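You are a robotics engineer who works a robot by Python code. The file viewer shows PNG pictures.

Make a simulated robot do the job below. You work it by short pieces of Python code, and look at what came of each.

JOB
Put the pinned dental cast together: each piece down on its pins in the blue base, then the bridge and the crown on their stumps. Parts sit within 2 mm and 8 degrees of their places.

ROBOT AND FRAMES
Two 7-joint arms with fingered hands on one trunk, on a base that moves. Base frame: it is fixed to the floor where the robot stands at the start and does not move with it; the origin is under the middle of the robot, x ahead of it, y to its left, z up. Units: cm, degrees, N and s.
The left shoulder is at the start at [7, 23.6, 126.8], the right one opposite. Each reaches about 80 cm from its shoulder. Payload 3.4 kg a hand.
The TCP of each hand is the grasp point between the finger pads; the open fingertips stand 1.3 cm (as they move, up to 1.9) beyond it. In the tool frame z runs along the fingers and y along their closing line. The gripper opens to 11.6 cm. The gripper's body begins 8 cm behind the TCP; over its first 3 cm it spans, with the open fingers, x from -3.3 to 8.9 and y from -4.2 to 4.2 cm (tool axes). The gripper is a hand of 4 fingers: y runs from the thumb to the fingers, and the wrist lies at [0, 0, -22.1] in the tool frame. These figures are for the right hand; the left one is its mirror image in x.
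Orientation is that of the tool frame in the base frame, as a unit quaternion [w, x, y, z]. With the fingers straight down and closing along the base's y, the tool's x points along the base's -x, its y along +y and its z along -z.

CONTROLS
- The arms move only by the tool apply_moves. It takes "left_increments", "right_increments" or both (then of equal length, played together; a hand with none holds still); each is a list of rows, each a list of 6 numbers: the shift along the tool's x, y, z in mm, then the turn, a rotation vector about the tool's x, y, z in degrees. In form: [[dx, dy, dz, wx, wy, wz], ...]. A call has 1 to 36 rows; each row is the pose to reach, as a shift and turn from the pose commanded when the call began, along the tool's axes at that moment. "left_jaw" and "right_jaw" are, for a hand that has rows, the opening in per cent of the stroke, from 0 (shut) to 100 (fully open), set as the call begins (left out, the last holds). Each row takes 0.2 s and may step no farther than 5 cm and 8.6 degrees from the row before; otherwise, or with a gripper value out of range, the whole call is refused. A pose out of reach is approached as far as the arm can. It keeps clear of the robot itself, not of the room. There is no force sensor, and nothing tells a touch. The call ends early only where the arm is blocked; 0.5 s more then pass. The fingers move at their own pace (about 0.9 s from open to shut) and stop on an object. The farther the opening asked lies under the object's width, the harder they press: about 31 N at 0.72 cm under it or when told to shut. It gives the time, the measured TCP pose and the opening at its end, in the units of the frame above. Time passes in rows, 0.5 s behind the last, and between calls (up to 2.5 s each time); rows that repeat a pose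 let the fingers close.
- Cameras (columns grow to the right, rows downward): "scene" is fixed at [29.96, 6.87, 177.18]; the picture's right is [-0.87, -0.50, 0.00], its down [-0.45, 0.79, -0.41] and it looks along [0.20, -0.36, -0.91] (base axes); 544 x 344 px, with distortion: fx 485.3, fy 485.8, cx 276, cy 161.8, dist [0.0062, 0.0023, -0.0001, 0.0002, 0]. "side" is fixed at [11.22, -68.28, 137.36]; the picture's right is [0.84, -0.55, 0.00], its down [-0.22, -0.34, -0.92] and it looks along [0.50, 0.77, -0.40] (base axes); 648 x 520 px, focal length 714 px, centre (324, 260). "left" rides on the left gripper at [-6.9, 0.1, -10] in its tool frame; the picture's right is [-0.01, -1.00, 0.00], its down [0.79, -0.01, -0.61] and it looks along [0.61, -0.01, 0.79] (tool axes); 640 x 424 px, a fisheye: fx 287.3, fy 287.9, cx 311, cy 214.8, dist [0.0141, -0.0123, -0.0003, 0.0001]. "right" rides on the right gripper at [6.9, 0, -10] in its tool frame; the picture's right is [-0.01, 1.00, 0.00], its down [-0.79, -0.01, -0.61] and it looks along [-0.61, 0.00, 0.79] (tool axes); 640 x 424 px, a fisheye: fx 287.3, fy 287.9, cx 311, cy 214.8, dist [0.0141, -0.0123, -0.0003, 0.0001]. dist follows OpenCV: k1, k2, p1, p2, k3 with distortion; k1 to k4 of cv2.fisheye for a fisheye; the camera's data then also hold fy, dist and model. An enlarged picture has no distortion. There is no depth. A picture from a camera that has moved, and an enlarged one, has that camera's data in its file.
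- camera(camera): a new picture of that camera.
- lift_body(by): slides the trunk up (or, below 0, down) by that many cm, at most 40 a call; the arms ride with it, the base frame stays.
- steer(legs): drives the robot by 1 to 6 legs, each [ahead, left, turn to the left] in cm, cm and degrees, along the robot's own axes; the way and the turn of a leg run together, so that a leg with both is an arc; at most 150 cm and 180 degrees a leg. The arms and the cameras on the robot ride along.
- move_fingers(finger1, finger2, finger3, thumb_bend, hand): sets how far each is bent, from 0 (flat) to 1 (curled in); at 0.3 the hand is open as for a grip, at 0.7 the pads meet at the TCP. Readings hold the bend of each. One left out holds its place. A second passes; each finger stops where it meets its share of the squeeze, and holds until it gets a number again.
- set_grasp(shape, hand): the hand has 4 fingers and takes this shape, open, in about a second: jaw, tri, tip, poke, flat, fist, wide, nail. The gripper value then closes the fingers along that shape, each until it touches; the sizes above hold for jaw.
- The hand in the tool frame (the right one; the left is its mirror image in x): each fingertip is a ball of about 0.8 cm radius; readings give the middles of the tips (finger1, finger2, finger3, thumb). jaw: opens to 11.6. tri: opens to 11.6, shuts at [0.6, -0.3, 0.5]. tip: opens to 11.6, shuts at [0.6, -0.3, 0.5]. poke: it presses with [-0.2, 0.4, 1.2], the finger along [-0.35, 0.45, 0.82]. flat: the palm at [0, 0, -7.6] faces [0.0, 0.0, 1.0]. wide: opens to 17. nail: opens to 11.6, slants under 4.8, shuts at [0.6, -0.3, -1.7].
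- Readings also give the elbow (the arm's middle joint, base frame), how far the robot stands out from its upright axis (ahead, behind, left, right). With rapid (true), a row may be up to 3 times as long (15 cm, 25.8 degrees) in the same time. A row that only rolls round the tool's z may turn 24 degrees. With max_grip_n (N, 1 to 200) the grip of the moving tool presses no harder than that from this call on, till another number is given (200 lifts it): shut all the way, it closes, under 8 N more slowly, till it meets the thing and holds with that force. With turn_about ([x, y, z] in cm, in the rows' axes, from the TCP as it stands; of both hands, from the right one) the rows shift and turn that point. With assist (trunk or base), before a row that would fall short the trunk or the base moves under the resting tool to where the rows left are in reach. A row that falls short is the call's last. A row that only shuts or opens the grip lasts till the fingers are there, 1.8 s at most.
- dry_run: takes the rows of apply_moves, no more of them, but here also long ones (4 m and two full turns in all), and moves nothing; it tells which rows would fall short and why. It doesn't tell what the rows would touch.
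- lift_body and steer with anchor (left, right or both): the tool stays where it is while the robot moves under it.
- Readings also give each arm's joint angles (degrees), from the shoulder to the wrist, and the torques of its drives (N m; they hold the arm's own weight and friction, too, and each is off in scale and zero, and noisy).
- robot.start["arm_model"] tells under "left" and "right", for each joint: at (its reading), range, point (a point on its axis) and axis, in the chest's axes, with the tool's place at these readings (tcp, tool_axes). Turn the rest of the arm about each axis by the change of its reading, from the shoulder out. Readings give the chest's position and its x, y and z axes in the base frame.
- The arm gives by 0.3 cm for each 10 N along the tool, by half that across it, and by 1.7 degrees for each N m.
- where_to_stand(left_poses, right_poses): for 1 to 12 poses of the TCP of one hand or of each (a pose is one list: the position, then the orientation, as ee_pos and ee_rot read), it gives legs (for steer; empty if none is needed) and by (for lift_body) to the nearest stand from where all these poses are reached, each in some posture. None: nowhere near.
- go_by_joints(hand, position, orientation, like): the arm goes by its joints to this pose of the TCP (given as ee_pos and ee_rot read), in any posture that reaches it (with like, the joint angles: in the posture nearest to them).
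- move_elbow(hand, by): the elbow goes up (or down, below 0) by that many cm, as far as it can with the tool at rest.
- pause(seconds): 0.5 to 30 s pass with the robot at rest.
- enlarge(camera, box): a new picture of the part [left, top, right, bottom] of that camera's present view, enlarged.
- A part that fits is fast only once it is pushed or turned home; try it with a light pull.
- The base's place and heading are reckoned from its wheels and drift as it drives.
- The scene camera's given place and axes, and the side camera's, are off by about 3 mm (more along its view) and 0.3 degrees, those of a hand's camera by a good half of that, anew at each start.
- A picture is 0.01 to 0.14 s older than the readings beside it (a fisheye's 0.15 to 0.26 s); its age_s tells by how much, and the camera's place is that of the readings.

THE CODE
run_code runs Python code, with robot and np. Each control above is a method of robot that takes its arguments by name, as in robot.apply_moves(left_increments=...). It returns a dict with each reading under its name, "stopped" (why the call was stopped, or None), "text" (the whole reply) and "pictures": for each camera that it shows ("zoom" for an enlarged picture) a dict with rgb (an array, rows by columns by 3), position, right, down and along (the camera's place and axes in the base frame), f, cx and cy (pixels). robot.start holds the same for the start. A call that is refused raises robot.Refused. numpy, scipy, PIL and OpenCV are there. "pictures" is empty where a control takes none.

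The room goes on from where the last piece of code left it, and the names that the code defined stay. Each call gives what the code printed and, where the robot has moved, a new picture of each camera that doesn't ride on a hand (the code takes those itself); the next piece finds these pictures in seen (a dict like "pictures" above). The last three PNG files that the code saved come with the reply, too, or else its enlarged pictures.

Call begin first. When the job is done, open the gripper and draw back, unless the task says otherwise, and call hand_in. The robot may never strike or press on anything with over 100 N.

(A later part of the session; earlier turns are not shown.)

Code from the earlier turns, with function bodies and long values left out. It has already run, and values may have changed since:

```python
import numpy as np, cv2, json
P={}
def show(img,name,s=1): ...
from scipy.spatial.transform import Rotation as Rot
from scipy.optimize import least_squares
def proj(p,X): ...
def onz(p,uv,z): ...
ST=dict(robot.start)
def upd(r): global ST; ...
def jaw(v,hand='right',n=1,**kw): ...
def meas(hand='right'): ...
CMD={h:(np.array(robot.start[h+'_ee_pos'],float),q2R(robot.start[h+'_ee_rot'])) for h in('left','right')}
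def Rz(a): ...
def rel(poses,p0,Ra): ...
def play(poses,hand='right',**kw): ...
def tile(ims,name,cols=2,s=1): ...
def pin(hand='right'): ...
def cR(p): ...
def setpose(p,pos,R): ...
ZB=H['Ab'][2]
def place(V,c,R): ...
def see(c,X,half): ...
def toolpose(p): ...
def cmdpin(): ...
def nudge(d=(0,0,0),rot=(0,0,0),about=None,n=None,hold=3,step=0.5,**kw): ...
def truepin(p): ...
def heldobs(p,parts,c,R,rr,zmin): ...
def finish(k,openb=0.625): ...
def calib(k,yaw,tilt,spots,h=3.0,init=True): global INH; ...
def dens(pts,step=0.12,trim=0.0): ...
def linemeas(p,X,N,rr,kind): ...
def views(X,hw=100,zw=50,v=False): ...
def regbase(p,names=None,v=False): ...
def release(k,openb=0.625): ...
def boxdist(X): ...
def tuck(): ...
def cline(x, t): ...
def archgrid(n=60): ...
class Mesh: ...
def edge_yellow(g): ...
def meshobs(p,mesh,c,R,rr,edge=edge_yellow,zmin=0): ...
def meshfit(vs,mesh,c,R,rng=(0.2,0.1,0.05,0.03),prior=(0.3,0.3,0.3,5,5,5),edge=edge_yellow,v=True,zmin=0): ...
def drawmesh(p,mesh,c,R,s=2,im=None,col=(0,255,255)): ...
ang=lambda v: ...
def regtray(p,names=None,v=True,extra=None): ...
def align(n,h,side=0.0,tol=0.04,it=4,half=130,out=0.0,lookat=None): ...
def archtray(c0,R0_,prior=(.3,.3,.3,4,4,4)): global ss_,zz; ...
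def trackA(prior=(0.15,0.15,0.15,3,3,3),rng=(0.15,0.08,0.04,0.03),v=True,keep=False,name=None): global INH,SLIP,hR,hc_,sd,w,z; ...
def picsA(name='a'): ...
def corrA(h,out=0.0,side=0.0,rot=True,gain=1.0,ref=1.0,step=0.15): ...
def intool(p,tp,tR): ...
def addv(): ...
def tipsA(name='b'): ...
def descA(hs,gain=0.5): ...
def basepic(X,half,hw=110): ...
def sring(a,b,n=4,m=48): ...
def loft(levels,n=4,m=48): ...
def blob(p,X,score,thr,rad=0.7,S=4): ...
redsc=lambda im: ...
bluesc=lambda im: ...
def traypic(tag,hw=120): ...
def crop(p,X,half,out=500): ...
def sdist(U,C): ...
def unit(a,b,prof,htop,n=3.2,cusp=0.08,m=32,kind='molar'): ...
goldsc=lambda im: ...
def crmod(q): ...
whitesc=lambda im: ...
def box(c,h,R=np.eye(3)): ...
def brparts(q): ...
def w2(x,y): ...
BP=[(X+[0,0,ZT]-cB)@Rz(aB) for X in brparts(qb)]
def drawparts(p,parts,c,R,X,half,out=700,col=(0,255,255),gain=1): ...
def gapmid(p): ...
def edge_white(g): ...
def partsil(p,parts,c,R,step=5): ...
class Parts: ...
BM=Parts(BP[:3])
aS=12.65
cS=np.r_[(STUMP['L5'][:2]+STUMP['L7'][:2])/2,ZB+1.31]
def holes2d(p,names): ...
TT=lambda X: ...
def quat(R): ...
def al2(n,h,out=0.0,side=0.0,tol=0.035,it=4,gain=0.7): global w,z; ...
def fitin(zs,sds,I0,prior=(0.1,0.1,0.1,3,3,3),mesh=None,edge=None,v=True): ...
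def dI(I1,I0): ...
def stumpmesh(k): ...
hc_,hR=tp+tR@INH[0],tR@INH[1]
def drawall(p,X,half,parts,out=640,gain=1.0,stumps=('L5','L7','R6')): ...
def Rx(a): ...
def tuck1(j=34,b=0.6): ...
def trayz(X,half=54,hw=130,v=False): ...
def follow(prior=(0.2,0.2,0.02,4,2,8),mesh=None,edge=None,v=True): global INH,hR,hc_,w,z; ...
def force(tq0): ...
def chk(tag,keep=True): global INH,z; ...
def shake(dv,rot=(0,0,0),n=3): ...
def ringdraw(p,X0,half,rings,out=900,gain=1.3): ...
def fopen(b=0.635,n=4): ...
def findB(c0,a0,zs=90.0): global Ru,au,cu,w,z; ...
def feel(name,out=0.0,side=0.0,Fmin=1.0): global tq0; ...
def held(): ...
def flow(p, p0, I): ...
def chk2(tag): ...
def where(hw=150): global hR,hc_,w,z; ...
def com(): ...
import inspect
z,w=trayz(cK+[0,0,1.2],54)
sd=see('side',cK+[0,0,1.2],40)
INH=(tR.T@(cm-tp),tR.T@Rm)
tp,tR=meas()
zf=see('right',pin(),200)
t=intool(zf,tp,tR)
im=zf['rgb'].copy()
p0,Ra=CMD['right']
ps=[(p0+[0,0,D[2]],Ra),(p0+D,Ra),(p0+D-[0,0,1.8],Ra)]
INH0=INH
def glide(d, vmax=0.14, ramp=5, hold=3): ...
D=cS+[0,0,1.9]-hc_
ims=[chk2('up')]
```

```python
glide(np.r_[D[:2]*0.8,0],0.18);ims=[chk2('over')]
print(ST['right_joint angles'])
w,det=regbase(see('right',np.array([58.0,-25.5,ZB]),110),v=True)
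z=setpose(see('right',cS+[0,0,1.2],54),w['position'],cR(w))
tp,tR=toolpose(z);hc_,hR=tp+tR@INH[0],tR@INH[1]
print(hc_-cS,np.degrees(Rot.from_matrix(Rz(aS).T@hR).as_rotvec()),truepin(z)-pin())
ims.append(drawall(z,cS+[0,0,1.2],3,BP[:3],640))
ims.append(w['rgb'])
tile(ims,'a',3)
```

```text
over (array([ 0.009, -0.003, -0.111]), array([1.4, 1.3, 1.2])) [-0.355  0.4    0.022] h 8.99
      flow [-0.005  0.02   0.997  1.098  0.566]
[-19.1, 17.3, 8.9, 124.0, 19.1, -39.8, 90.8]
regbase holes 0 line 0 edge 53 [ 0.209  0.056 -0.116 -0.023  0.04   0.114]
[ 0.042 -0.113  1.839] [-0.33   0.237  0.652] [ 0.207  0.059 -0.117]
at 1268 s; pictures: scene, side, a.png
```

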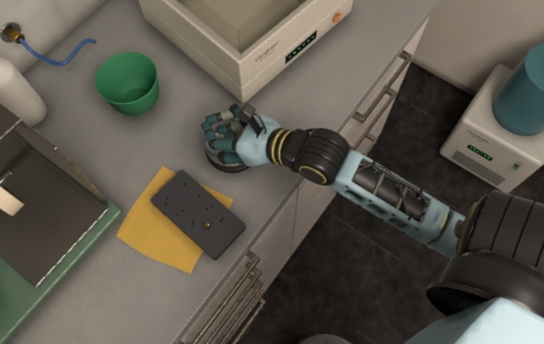

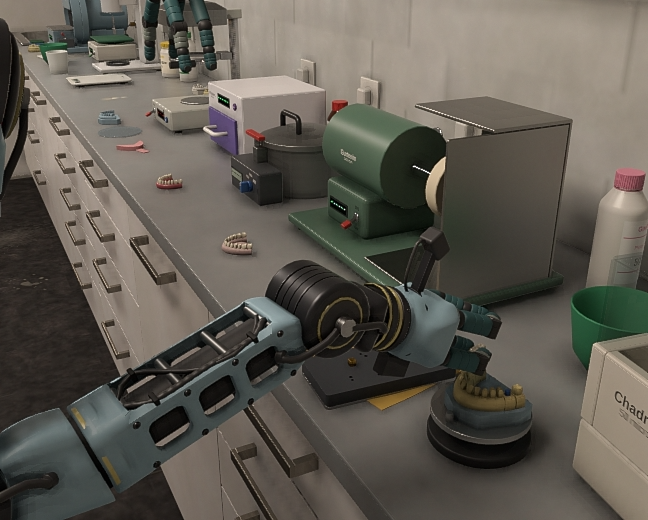

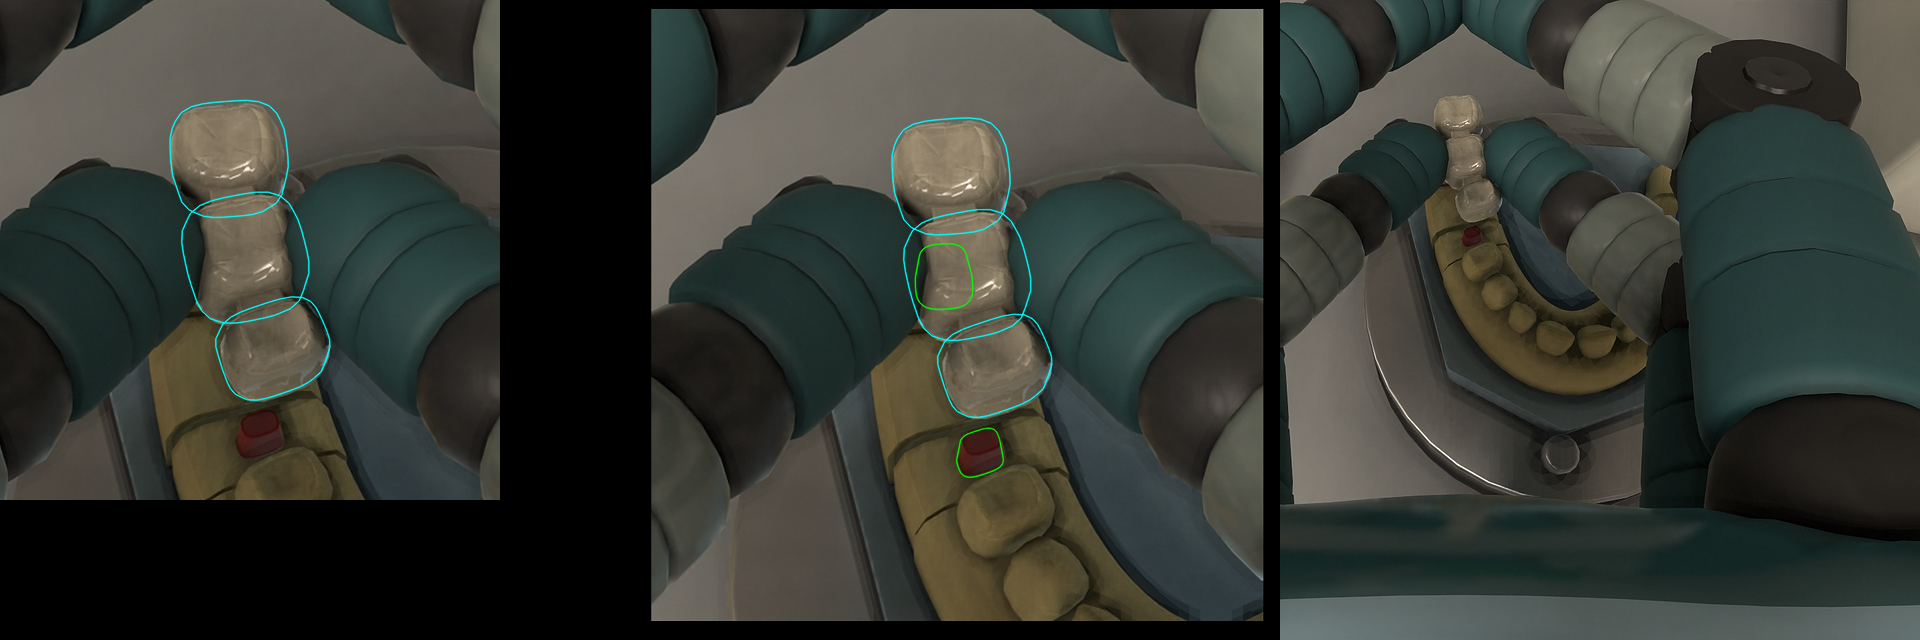

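```python
def seatview(mesh=None,edge=None,target=None,az=None,parts=None,refit=True,side=True,gain=1.4):
    global w,z,sd,hc_,hR,INH
    target=cS if target is None else target;az=aS if az is None else az;parts=BP[:3] if parts is None else parts
    upd(robot.pause(seconds=0.7))
    w,det=regbase(see('right',np.array([58.0,-25.0,ZB]),125),v=True)
    z=setpose(see('right',target+[0,0,0.6],54),w['position'],cR(w))
    if refit:
        I=fitin([z],[],INH,prior=(0.1,0.1,0.01,1,1,3),mesh=mesh,edge=edge,v=False);print('in hand',dI(I,INH0),np.round(gapmid(z),2));INH=I
    tp,tR=toolpose(z);hc_,hR=tp+tR@INH[0],tR@INH[1]
    e=Rz(az).T@(hc_-target);er=np.degrees(Rot.from_matrix(Rz(az).T@hR).as_rotvec())
    print('off',e,'rot',er,'true-read',truepin(z)-pin(),'read-cmd',pin()-cmdpin())
    ims=[drawall(z,target+[0,0,0.6],2.6,parts,640,gain=gain)]
    if side:
        sd=see('side',target+[0,0,0.5],40);ims.append(drawall(sd,target+[0,0,0.5],2.8,parts,640,gain=gain))
    return e,er,ims
e,er,ims=seatview()
tile(ims,'a',2)
```

```text
regbase holes 0 line 0 edge 49 [ 0.213  0.051 -0.113 -0.104 -0.007  0.058]
in hand (array([-0.013, -0.011, -0.026]), array([-0.3,  0.4,  0.9])) [-0.36  0.4   0.02]
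off [ 0.003 -0.132  1.813] rot [-0.725  0.742  1.54 ] true-read [ 0.21   0.059 -0.117] read-cmd [-0.119 -0.065 -0.003]
at 1268 s; pictures: scene, side, a.png
```

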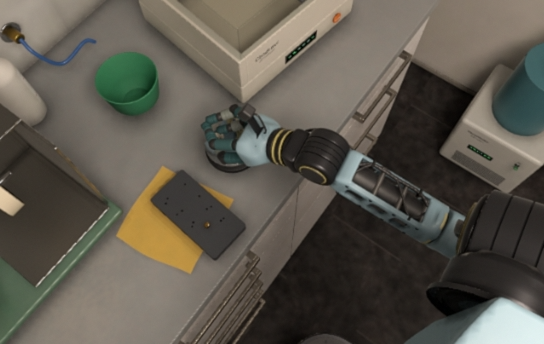

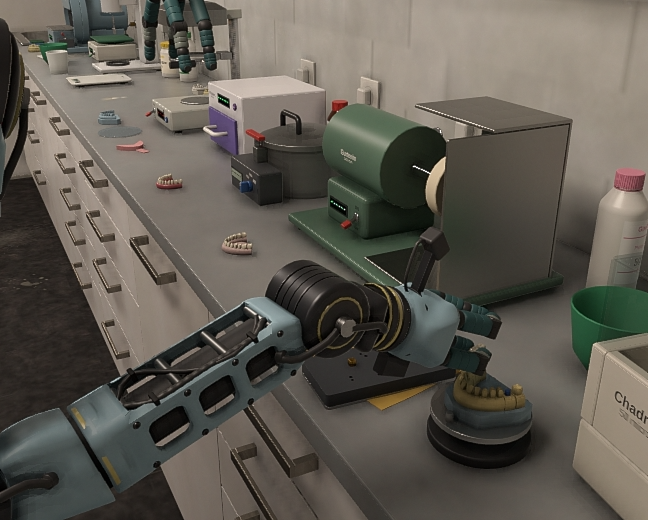

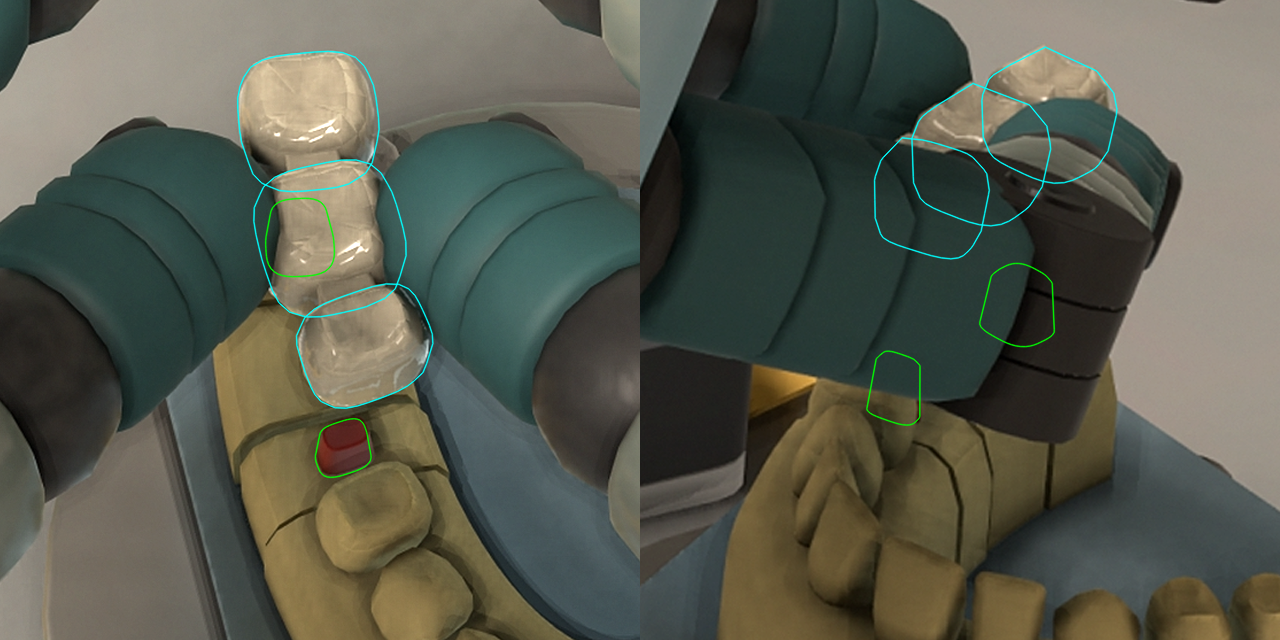

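```python
def corr(e,er,h,az,g=1.0,grot=1.0,step=0.12,off=(0,0)):
    d=Rz(az)@np.array([(off[0]-e[0])*g,(off[1]-e[1])*g,h-e[2]])
    about=cmdpin()+(hc_-truepin(z))
    nudge(d,rot=[0,0,-er[2]*grot],about=about,step=step)
corr(e,er,1.1,aS)
e,er,ims=seatview()
corr(e,er,1.0,aS,0.8,0.8)
e,er,ims=seatview()
tile(ims,'a',2)
```

```text
regbase holes 0 line 0 edge 50 [ 0.007 -0.009  0.097 -0.059 -0.02   0.068]
in hand (array([-0.011, -0.003, -0.029]), array([-1.1,  0.6,  1.9])) [-0.36  0.39  0.02]
off [-0.011 -0.048  1.312] rot [-1.509  0.92   1.081] true-read [ 0.003 -0.004  0.095] read-cmd [ 0.089 -0.059  0.   ]
regbase holes 0 line 0 edge 53 [-0.008 -0.006 -0.054  0.021  0.041  0.014]
in hand (array([-0.01 ,  0.001, -0.032]), array([-0.7,  0.6,  1.9])) [-0.36  0.39  0.02]
off [0.053 0.06  0.721] rot [-0.922  0.987  0.092] true-read [-0.007 -0.007 -0.054] read-cmd [ 0.138  0.018 -0.128]
at 1273 s; pictures: scene, side, a.png
```

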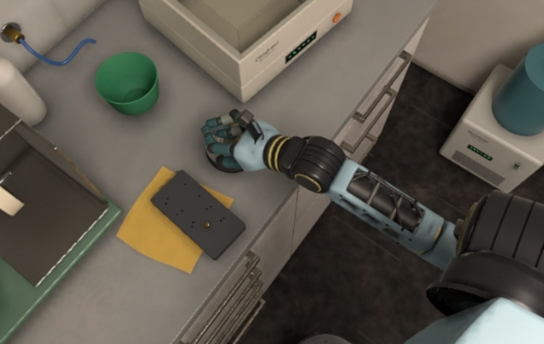

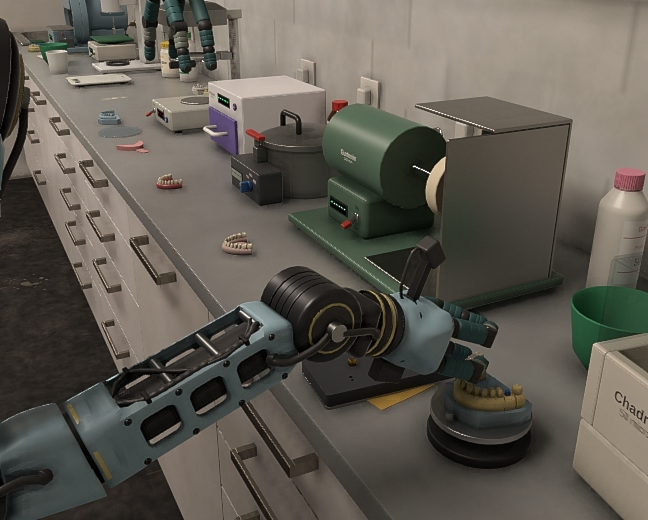

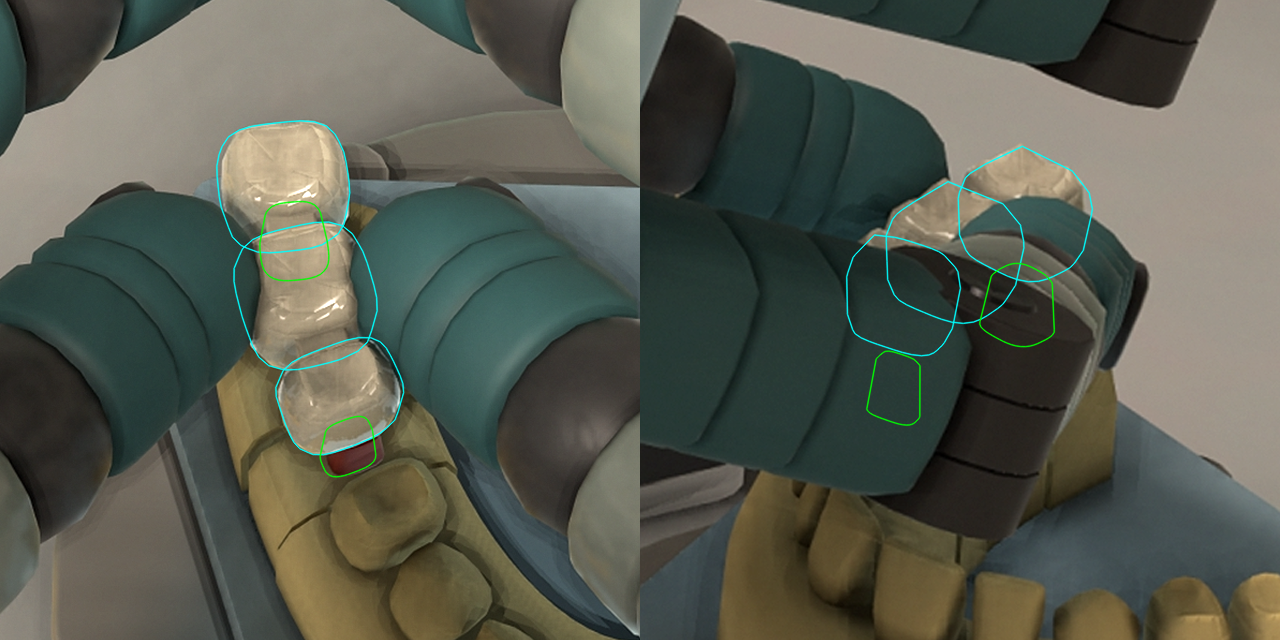

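```python
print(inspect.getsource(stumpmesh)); 
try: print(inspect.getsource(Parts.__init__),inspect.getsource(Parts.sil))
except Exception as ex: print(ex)
SM={k:Parts([stumpmesh(k)]) for k in ('L5','L7','R6')}
def edge_red(g):
    r=(g[:,0]-g[:,1])/(g.sum(1)+10);n=len(g)
    if r[:4].mean()<0.2 or r[-4:].mean()>0.14: return None
    d=g[:,1];dg=d[4:]-d[:-4];i=np.argmax(dg)
    if i==0 or i==len(dg)-1: return None
    return i+2
def hullmask(p,parts,c,R,grow):
    m=np.zeros(p['rgb'].shape[:2],np.uint8)
    for Y in parts: cv2.fillConvexPoly(m,cv2.convexHull(proj(p,place(Y,c,R)).astype(np.int32)),1)
    return cv2.dilate(m,np.ones((2*grow+1,2*grow+1),np.uint8))
def jointfit(z,sd,k,mesh,parts,edge,edgeS,v=True):
    # shift of the hand (3 numbers) from the stump in the hand camera and the held part in the side camera
    tp,tR=toolpose(z);c,R=tp+tR@INH[0],tR@INH[1];d=np.zeros(3);m=hullmask(z,parts,c,R,4)
    for rr in(0.12,0.06,0.04):
        o1=[o for o in meshobs(z,SM[k],-d,np.eye(3),rr,edgeS,-1e9) if not m[int(o[1][1]),int(o[1][0])]]
        o2=meshobs(sd,mesh,c+d,R,rr,edge,-1e9)
        X1,U1,N1=[np.array(a) for a in zip(*o1)];X2,U2,N2=[np.array(a) for a in zip(*o2)]
        def err(d): return ((proj(z,X1-d)-U1)*N1).sum(1),((proj(sd,place(X2,c+d,R))-U2)*N2).sum(1)
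        def f(d):
            e=np.concatenate(err(d))/(rr/4);return np.r_[np.sign(e)*np.sqrt(np.log1p(e*e)),d/0.2]
        d=least_squares(f,d).x
    if v: print('joint',d,[(len(e),round(float(np.median(e)),3),round(float(np.median(np.abs(e))),3)) for e in err(d)])
    return d
d=jointfit(z,sd,'L5',BM,BP,edge_white,edge_red)
z=setpose(z,z['position']+d,cR(z));w=setpose(w,w['position']+d,cR(w))
tp,tR=toolpose(z);hc_,hR=tp+tR@INH[0],tR@INH[1];print(Rz(aS).T@(hc_-cS))
tile([drawall(z,cS+[0,0,.6],2.6,BP[:3],640,gain=1.4),drawall(sd,cS+[0,0,.5],2.8,BP[:3],640,gain=1.4)],'a')
show(np.clip(w['rgb']*1.5,0,255).astype(np.uint8),'b',1.5)
```

```text
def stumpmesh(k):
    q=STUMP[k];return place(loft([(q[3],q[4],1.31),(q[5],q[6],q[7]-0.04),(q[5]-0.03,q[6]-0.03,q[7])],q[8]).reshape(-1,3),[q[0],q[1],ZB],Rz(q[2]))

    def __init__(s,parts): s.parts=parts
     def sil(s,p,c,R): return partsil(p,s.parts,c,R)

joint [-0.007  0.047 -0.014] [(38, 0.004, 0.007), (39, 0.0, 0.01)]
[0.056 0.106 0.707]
at 1273 s; pictures: a.png, b.png
```

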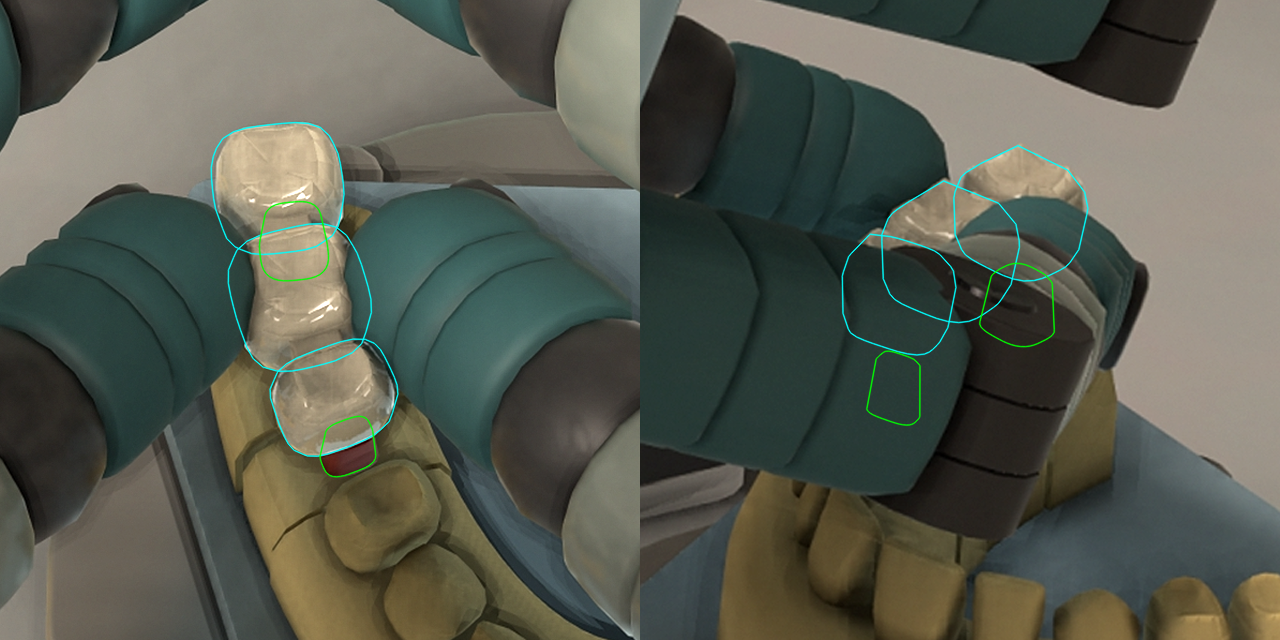

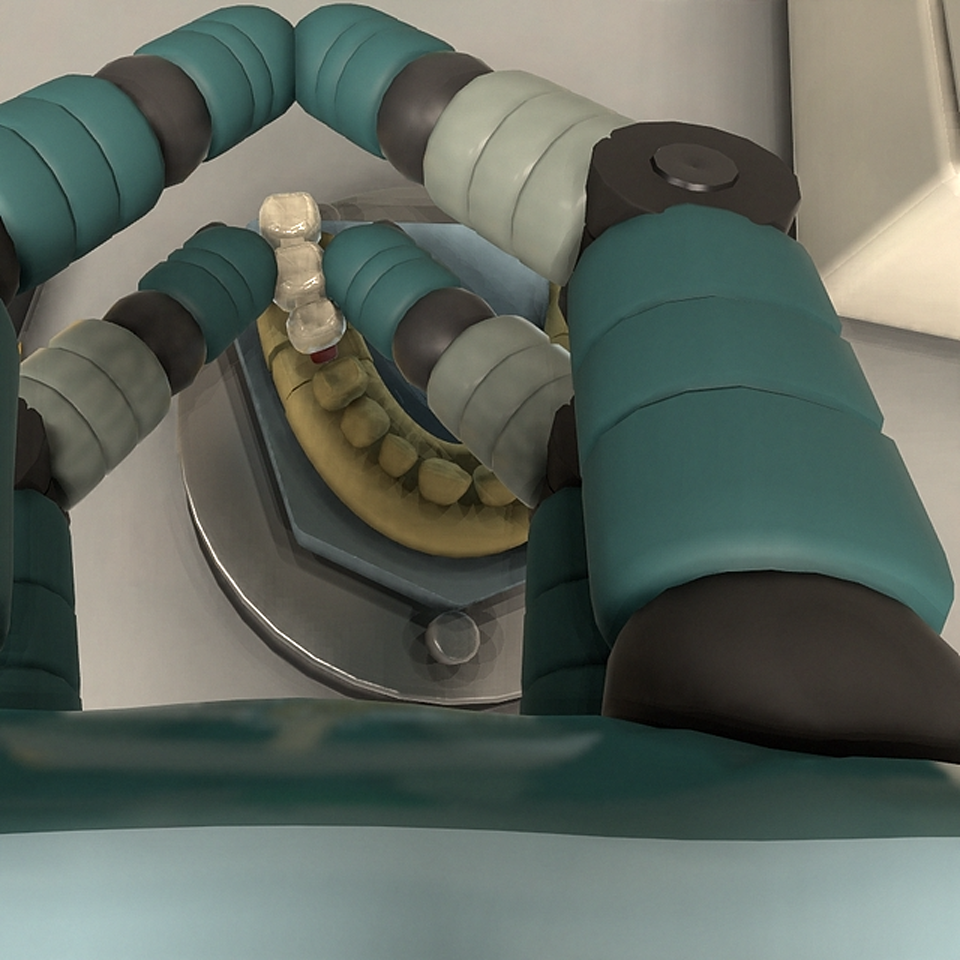

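```python
def hp(im):
    a=np.log(cv2.GaussianBlur(im.astype(np.float32),(0,0),1.0)+12);return a-cv2.GaussianBlur(a,(0,0),7)
def mkref(w,pix): return w,[(onz(w,np.array(u,float),h),r) for u,h,r in pix]
def regref(p,ref,v=True):
    w0,F=ref;obs=[]
    for X,r in F:
        k=60;A=hp(crop(w0,X,r+0.6,int(2*(r+0.6)*k))[0]);im,M=crop(p,X,r+0.6,int(2*(r+0.6)*k));B=hp(im)
        g=im.astype(int);m=int(0.6*k);T=A[m:-m,m:-m];S=cv2.matchTemplate(B[12:-12,12:-12],T,cv2.TM_CCOEFF_NORMED);_,q,_,(i,j)=cv2.minMaxLoc(S)
        if q<0.6 or min(i,j)==0 or max(i,j)==S.shape[0]-1: continue
        sub=lambda a,b,c:0.5*(a-c)/(a-2*b+c)
        s=np.array([i+sub(*S[j,i-1:i+2]),j+sub(*S[j-1:j+2,i])])+12-m
        obs.append((X,proj(p,X)+s/M[0,0],M[0,0]/k,q))
    def err(d): return np.array([(proj(p,X-d)-u)*k for X,u,k,q in obs])
    d=least_squares(lambda d:np.r_[err(d).ravel()/0.008,d/0.15],np.zeros(3),loss='soft_l1').x
    if v: print('regref',len(obs),np.round([o[3] for o in obs],2),d,np.abs(err(d)).max().round(3))
    return setpose(p,p['position']+d,cR(p))
REFB=mkref(w,[((340/1.5,390/1.5),97.2,0.4),((362/1.5,425/1.5),97.2,0.45),((398/1.5,458/1.5),97.2,0.45),((440/1.5,485/1.5),97.2,0.5),((297/1.5,542/1.5),ZB,0.5),((453/1.5,638/1.5),95.0,0.7),((288/1.5,385/1.5),96.0,0.4),((440/1.5,552/1.5),ZB+0.1,0.6),((430/1.5,230/1.5),ZB,0.25)][:8])
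print([f[0] for f in REFB[1]])
def seatview(ref,target,az,mesh,parts,edge,refit=True,gain=1.4,prior=(0.1,0.1,0.01,1,1,3)):
    global w,z,sd,hc_,hR,INH
    upd(robot.pause(seconds=0.7))
    w=regref(see('right',np.array([58.0,-25.0,ZB]),125),ref)
    z=setpose(see('right',target+[0,0,0.6],54),w['position'],cR(w))
    if refit:
        I=fitin([z],[],INH,prior=prior,mesh=mesh,edge=edge,v=False);print('in hand',dI(I,INH0),np.round(gapmid(z),2));INH=I
    tp,tR=toolpose(z);hc_,hR=tp+tR@INH[0],tR@INH[1]
    e=Rz(az).T@(hc_-target);er=np.degrees(Rot.from_matrix(Rz(az).T@hR).as_rotvec())
    print('OFF',e,'rot',er,'true-cmd',truepin(z)-cmdpin(),'tq',ST['right_joint torques'])
    sd=see('side',target+[0,0,0.5],40)
    return e,er,[drawall(z,target+[0,0,0.6],2.6,parts,640,gain=gain),drawall(sd,target+[0,0,0.5],2.8,parts,640,gain=gain)]
sv=lambda **k:seatview(REFB,cS,aS,BM,BP[:3],edge_white,**k)
e,er,ims=sv()
corr(e,er,0.68,aS,0.8,0)
e,er,ims=sv()
tile(ims,'a',2)
```

```text
[array([ 57.603, -23.402,  97.2  ]), array([ 57.041, -23.721,  97.2  ]), array([ 56.529, -24.241,  97.2  ]), array([ 56.122, -24.838,  97.2  ]), array([ 55.637, -22.691,  95.226]), array([ 54.178, -25.18 ,  95.   ]), array([ 58.096, -22.567,  96.   ]), array([ 55.442, -25.038,  95.326])]
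regref 8 [0.98 0.98 0.99 0.99 0.99 0.99 0.97 0.99] [-0.012  0.04  -0.075] 0.014
in hand (array([-0.01 ,  0.006, -0.037]), array([0. , 0.6, 1.9])) [-0.36  0.39  0.02]
OFF [0.058 0.108 0.695] rot [-0.344  1.016  0.077] true-cmd [ 0.125  0.055 -0.203] tq [3.67, 2.42, 1.19, 5.14, -0.02, 0.79, -0.03]
regref 8 [0.91 0.93 0.96 0.95 0.98 0.97 0.98 0.97] [ 0.011  0.149 -0.122] 0.019
in hand (array([-0.012,  0.003, -0.043]), array([1.2, 0.4, 1.5])) [-0.35  0.4   0.02]
OFF [-0.015  0.007  0.681] rot [ 0.873  0.799 -0.358] true-cmd [ 0.105  0.039 -0.195] tq [3.61, 2.48, 1.19, 5.14, -0.02, 0.79, -0.03]
at 1275 s; pictures: scene, side, a.png
```

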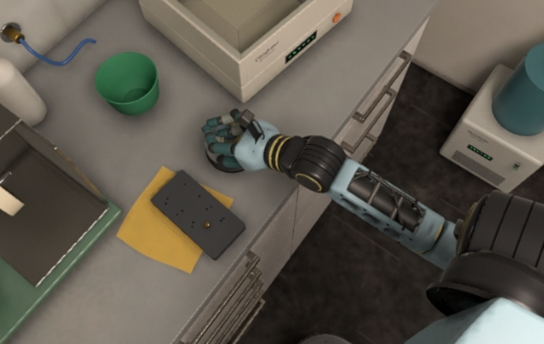

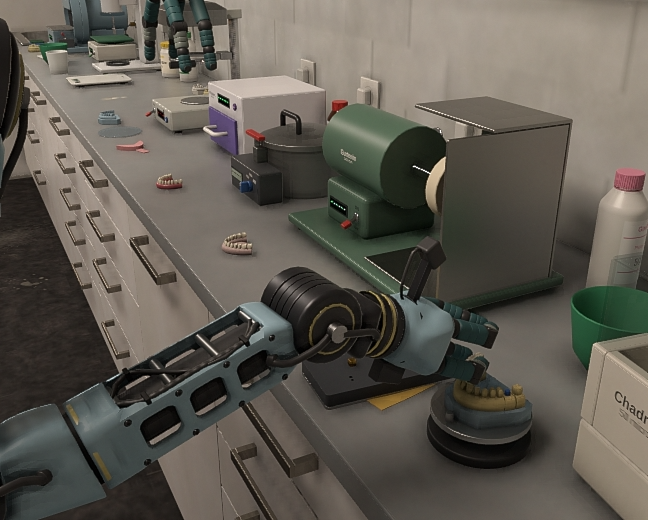

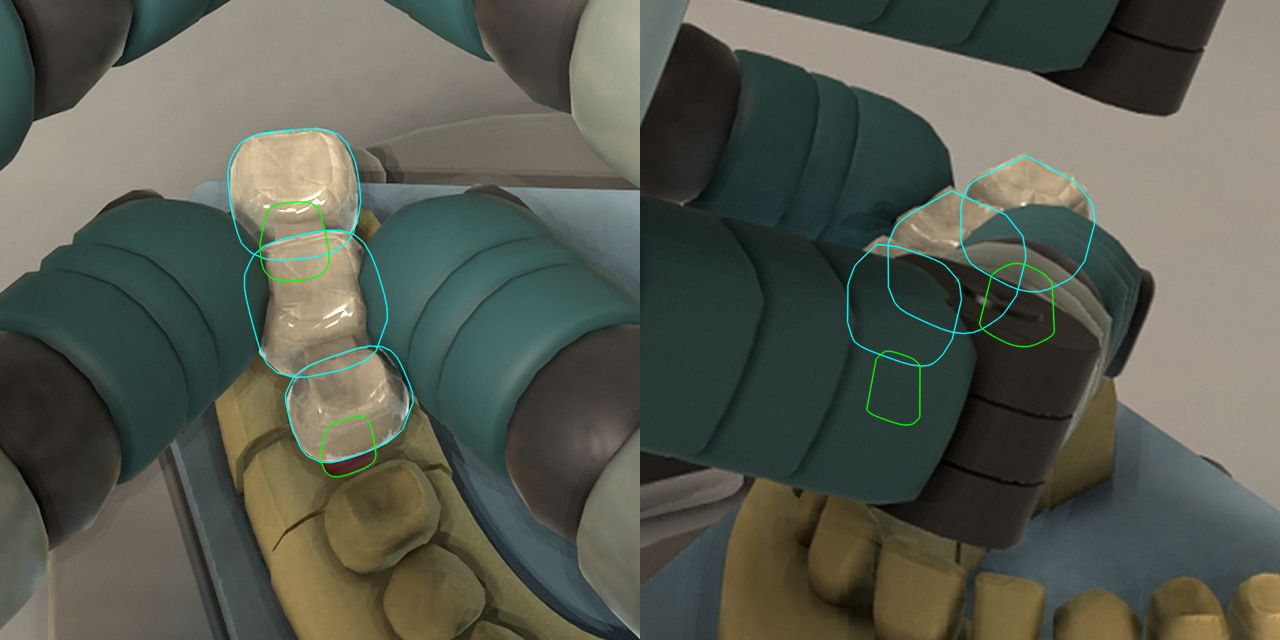

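```python
tq0=np.array(ST['right_joint torques'])
nudge(Rz(aS)@[0.015,0,-0.15],step=0.05)
e,er,ims=sv(prior=(0.1,0.1,0.02,2,3,3));print('F',force(tq0))
nudge(Rz(aS)@[-e[0]*0.6,-e[1]*0.6,-0.16],step=0.05)
e,er,ims=sv(prior=(0.1,0.1,0.02,2,3,3));print('F',force(tq0))
tile(ims,'a',2)
```

```text
regref 8 [0.91 0.94 0.97 0.96 0.98 0.95 0.96 0.97] [ 0.056 -0.076  0.039] 0.011
in hand (array([-0.007,  0.015, -0.046]), array([2.6, 1.1, 1.5])) [-0.36  0.39  0.02]
OFF [ 0.006 -0.031  0.59 ] rot [ 2.237  1.481 -0.33 ] true-cmd [ 0.115 -0.01  -0.134] tq [3.61, 2.44, 1.21, 5.13, -0.01, 0.79, -0.03]
F [-0.02  -0.003  0.016]
regref 8 [0.91 0.94 0.95 0.96 0.99 0.95 0.96 0.96] [ 0.03  -0.06  -0.152] 0.016
in hand (array([-0.003,  0.018, -0.048]), array([3. , 1.1, 1.5])) [-0.36  0.39  0.02]
OFF [ 0.01  -0.001  0.397] rot [ 2.654  1.404 -0.316] true-cmd [ 0.117 -0.001 -0.165] tq [3.62, 2.48, 1.16, 5.18, -0.01, 0.8, -0.03]
F [ 0.057 -0.07  -0.074]
at 1280 s; pictures: scene, side, a.png
```

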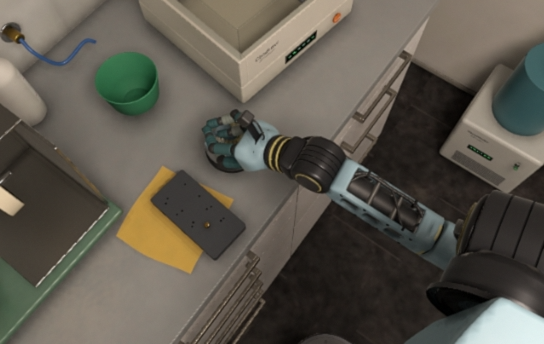

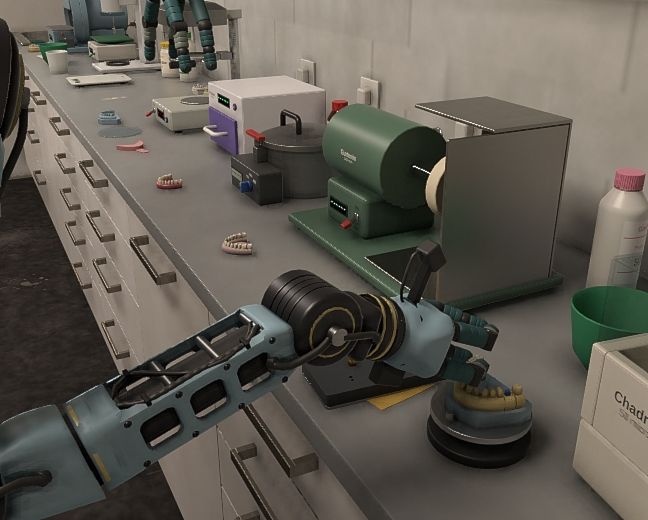

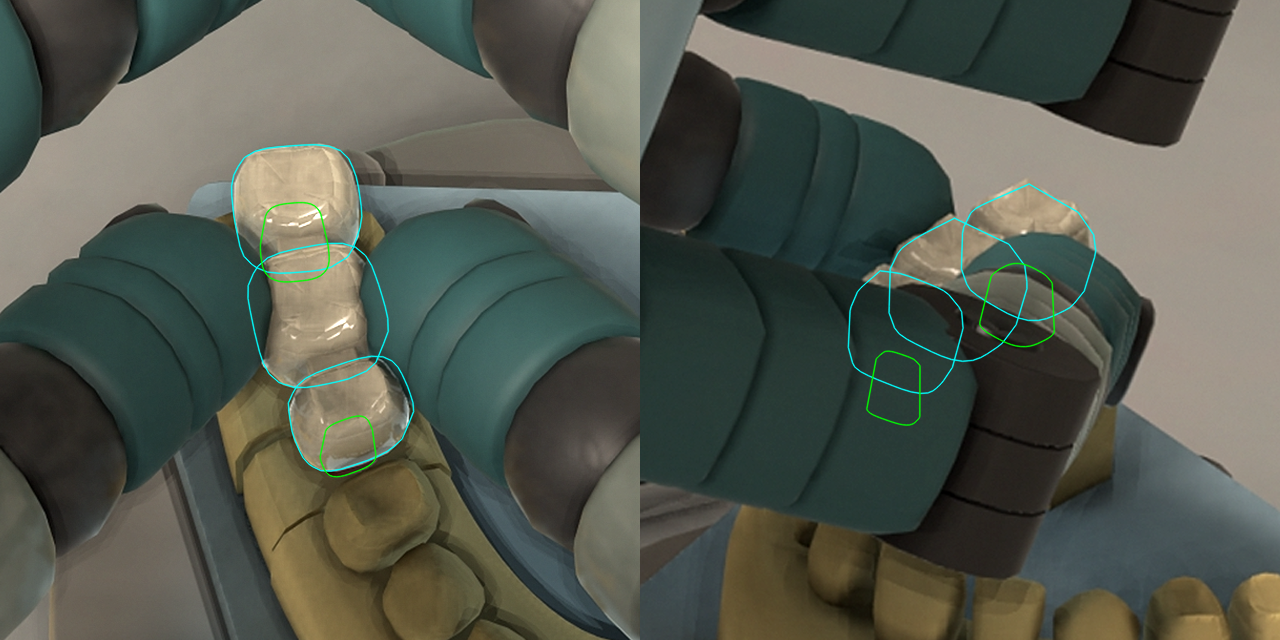

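```python
for i in range(4):
    nudge(Rz(aS)@[-e[0]*0.4,-e[1]*0.4,-0.12],step=0.05)
    e,er,ims=sv(prior=(0.1,0.1,0.03,1,2,3));F=force(tq0);print('F',F)
    if F[2]>1.5 or e[2]<0.02: break
tile(ims,'a',2)
```

```text
regref 8 [0.86 0.92 0.95 0.93 0.98 0.95 0.95 0.97] [0.122 0.003 0.039] 0.011
in hand (array([ 0.003,  0.02 , -0.057]), array([3.2, 1.1, 1.6])) [-0.36  0.39  0.02]
OFF [0.004 0.03  0.299] rot [ 2.978  1.415 -0.189] true-cmd [ 0.103  0.025 -0.134] tq [3.62, 2.6, 1.2, 5.12, -0.01, 0.79, -0.05]
F [-0.075  0.054  0.03 ]
regref 8 [0.87 0.9  0.95 0.94 0.98 0.95 0.94 0.96] [ 0.157 -0.032 -0.083] 0.013
in hand (array([ 0.006,  0.02 , -0.063]), array([3.4, 1. , 1.5])) [-0.36  0.39  0.02]
OFF [ 0.021 -0.024  0.201] rot [ 3.06   1.336 -0.335] true-cmd [ 0.126 -0.011 -0.105] tq [3.58, 2.47, 1.2, 5.14, -0.02, 0.78, -0.04]
F [ 0.122  0.008 -0.018]
regref 8 [0.81 0.87 0.93 0.89 0.98 0.94 0.91 0.97] [ 0.047 -0.02  -0.059] 0.018
in hand (array([ 0.007,  0.016, -0.069]), array([3.3, 0.6, 1.6])) [-0.35  0.39  0.02]
OFF [0.018 0.    0.088] rot [ 2.999  0.935 -0.23 ] true-cmd [ 0.127  0.007 -0.092] tq [3.63, 2.49, 1.13, 5.15, -0.01, 0.8, -0.04]
F [-0.102 -0.091  0.016]
regref 8 [0.79 0.81 0.91 0.83 0.98 0.92 0.87 0.96] [ 0.085 -0.038 -0.089] 0.02
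in hand (array([ 0.009,  0.011, -0.075]), array([3.4, 0.7, 1.6])) [-0.35  0.38  0.02]
OFF [ 0.026 -0.008 -0.057] rot [ 3.02   1.044 -0.223] true-cmd [ 0.141  0.007 -0.112] tq [3.59, 2.52, 1.17, 5.17, -0.01, 0.78, -0.04]
F [ 0.184 -0.037 -0.071]
at 1288 s; pictures: scene, side, a.png
```

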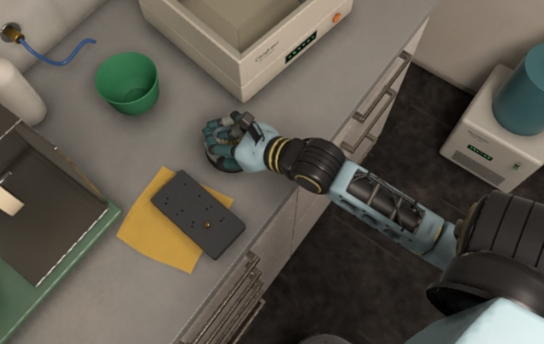

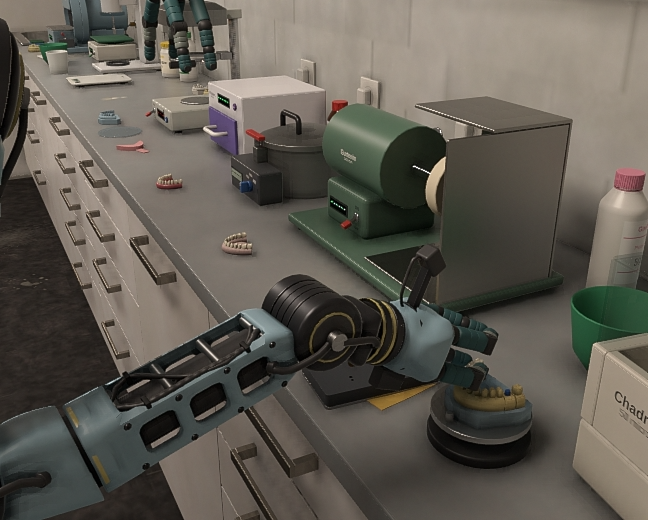

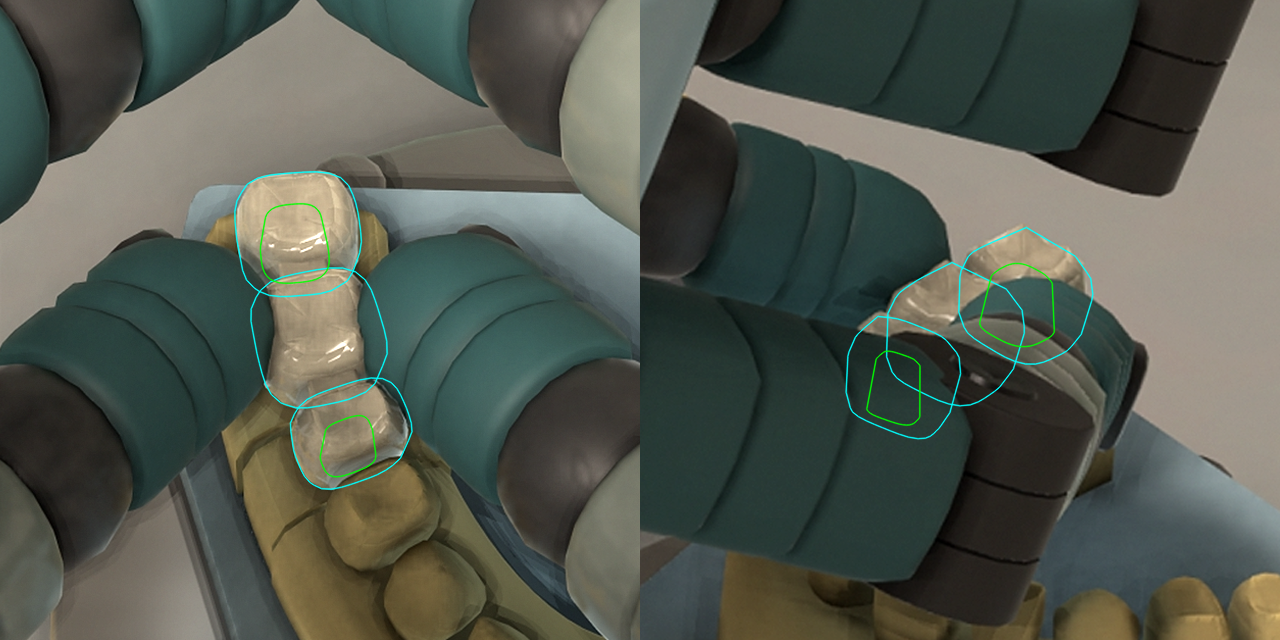

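```python
for i in range(5):
    nudge([0,0,-0.07],step=0.04)
    e,er,ims=sv(prior=(0.05,0.05,0.005,0.5,1,2));F=force(tq0);print('F',F)
    if F[2]>2.0: break
tile(ims,'a',2)
```

```text
regref 8 [0.79 0.81 0.9  0.83 0.97 0.92 0.87 0.97] [ 0.079 -0.031 -0.084] 0.023
in hand (array([ 0.015,  0.016, -0.064]), array([3.4, 0.4, 1.7])) [-0.35  0.38  0.02]
OFF [ 0.035 -0.014 -0.081] rot [ 3.118  0.727 -0.102] true-cmd [ 0.145 -0.003 -0.077] tq [3.37, 2.44, 1.27, 4.96, -0.05, 0.68, -0.05]
F [0.429 0.2   0.278]
regref 8 [0.74 0.79 0.89 0.76 0.98 0.91 0.84 0.97] [ 0.123 -0.029 -0.039] 0.034
in hand (array([ 0.022,  0.017, -0.049]), array([3.7, 0.1, 1.6])) [-0.37  0.4   0.02]
OFF [ 0.024  0.025 -0.102] rot [ 3.438  0.361 -0.183] true-cmd [ 0.12   0.03  -0.042] tq [2.98, 2.33, 1.12, 4.48, -0.06, 0.5, -0.06]
F [0.212 0.17  1.316]
regref 8 [0.74 0.8  0.88 0.73 0.98 0.91 0.84 0.97] [ 0.123 -0.028 -0.049] 0.032
in hand (array([ 0.035,  0.014, -0.021]), array([ 3.8, -0.4,  1.6])) [-0.38  0.42  0.02]
OFF [ 0.038  0.018 -0.133] rot [ 3.427 -0.112 -0.204] true-cmd [ 0.121  0.027 -0.032] tq [2.27, 2.26, 0.89, 3.81, -0.04, 0.18, -0.03]
F [0.58  0.081 2.689]
at 1293 s; pictures: scene, side, a.png
```

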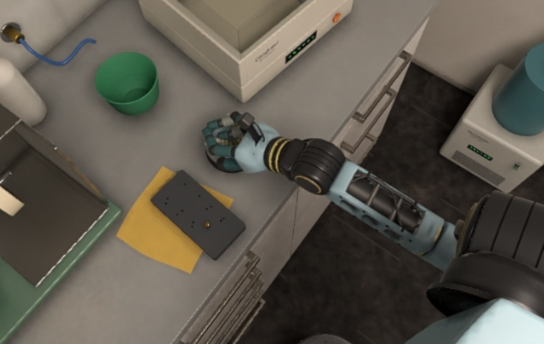

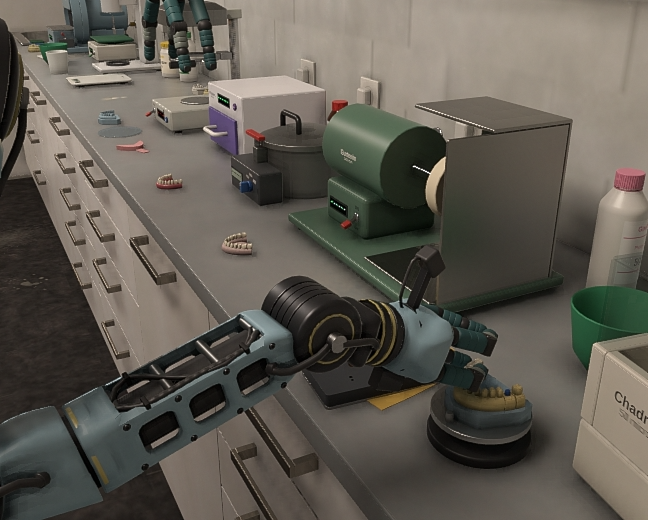

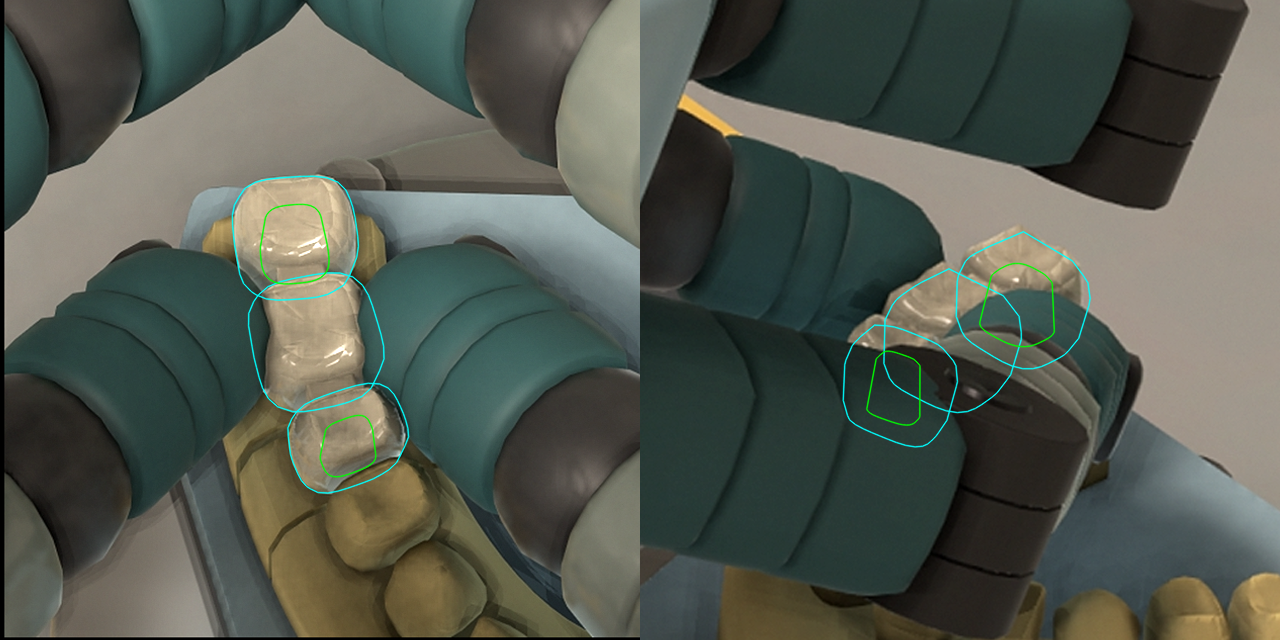

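```python
nudge([0,0,0.08],step=0.04)
jaw(14,n=5,max_grip_n=3)
e,er,ims=sv(refit=False);print('F',force(tq0),gapmid(z))
nudge([0,0,1.0],step=0.15)
nudge([0,0,2.0],step=0.5)
jaw(45,n=3)
upd(robot.pause(seconds=0.7))
w,det=regbase(see('right',np.array([58.0,-25.0,ZB]),125),v=True);z=setpose(see('right',cS+[0,0,0.6],54),w['position'],cR(w))
sd=see('side',cS+[0,0,0.5],40)
hc_,hR=cS,Rz(aS)
ims+= [drawall(z,cS+[0,0,0.6],2.6,BP[:3],640,gain=1.3,stumps=()),drawall(sd,cS+[0,0,0.5],2.8,BP[:3],640,gain=1.3,stumps=())]
tile(ims,'a',2)
```

```text
regref 8 [0.79 0.8  0.9  0.88 0.97 0.93 0.85 0.96] [ 0.131 -0.033 -0.061] 0.036
OFF [ 0.048 -0.009 -0.085] rot [ 3.441 -0.052 -0.205] true-cmd [ 0.137  0.003 -0.063] tq [3.51, 2.44, 1.15, 5.09, 0.0, 0.75, -0.04]
F [ 0.188 -0.08   0.096] (np.float64(-0.8300000000000294), np.float64(0.699999999999938), np.float64(-0.06500000000004569))
regbase holes 0 line 0 edge 90 [ 0.151 -0.021 -0.107  0.068  0.001  0.003]
at 1302 s; pictures: scene, side, a.png
```

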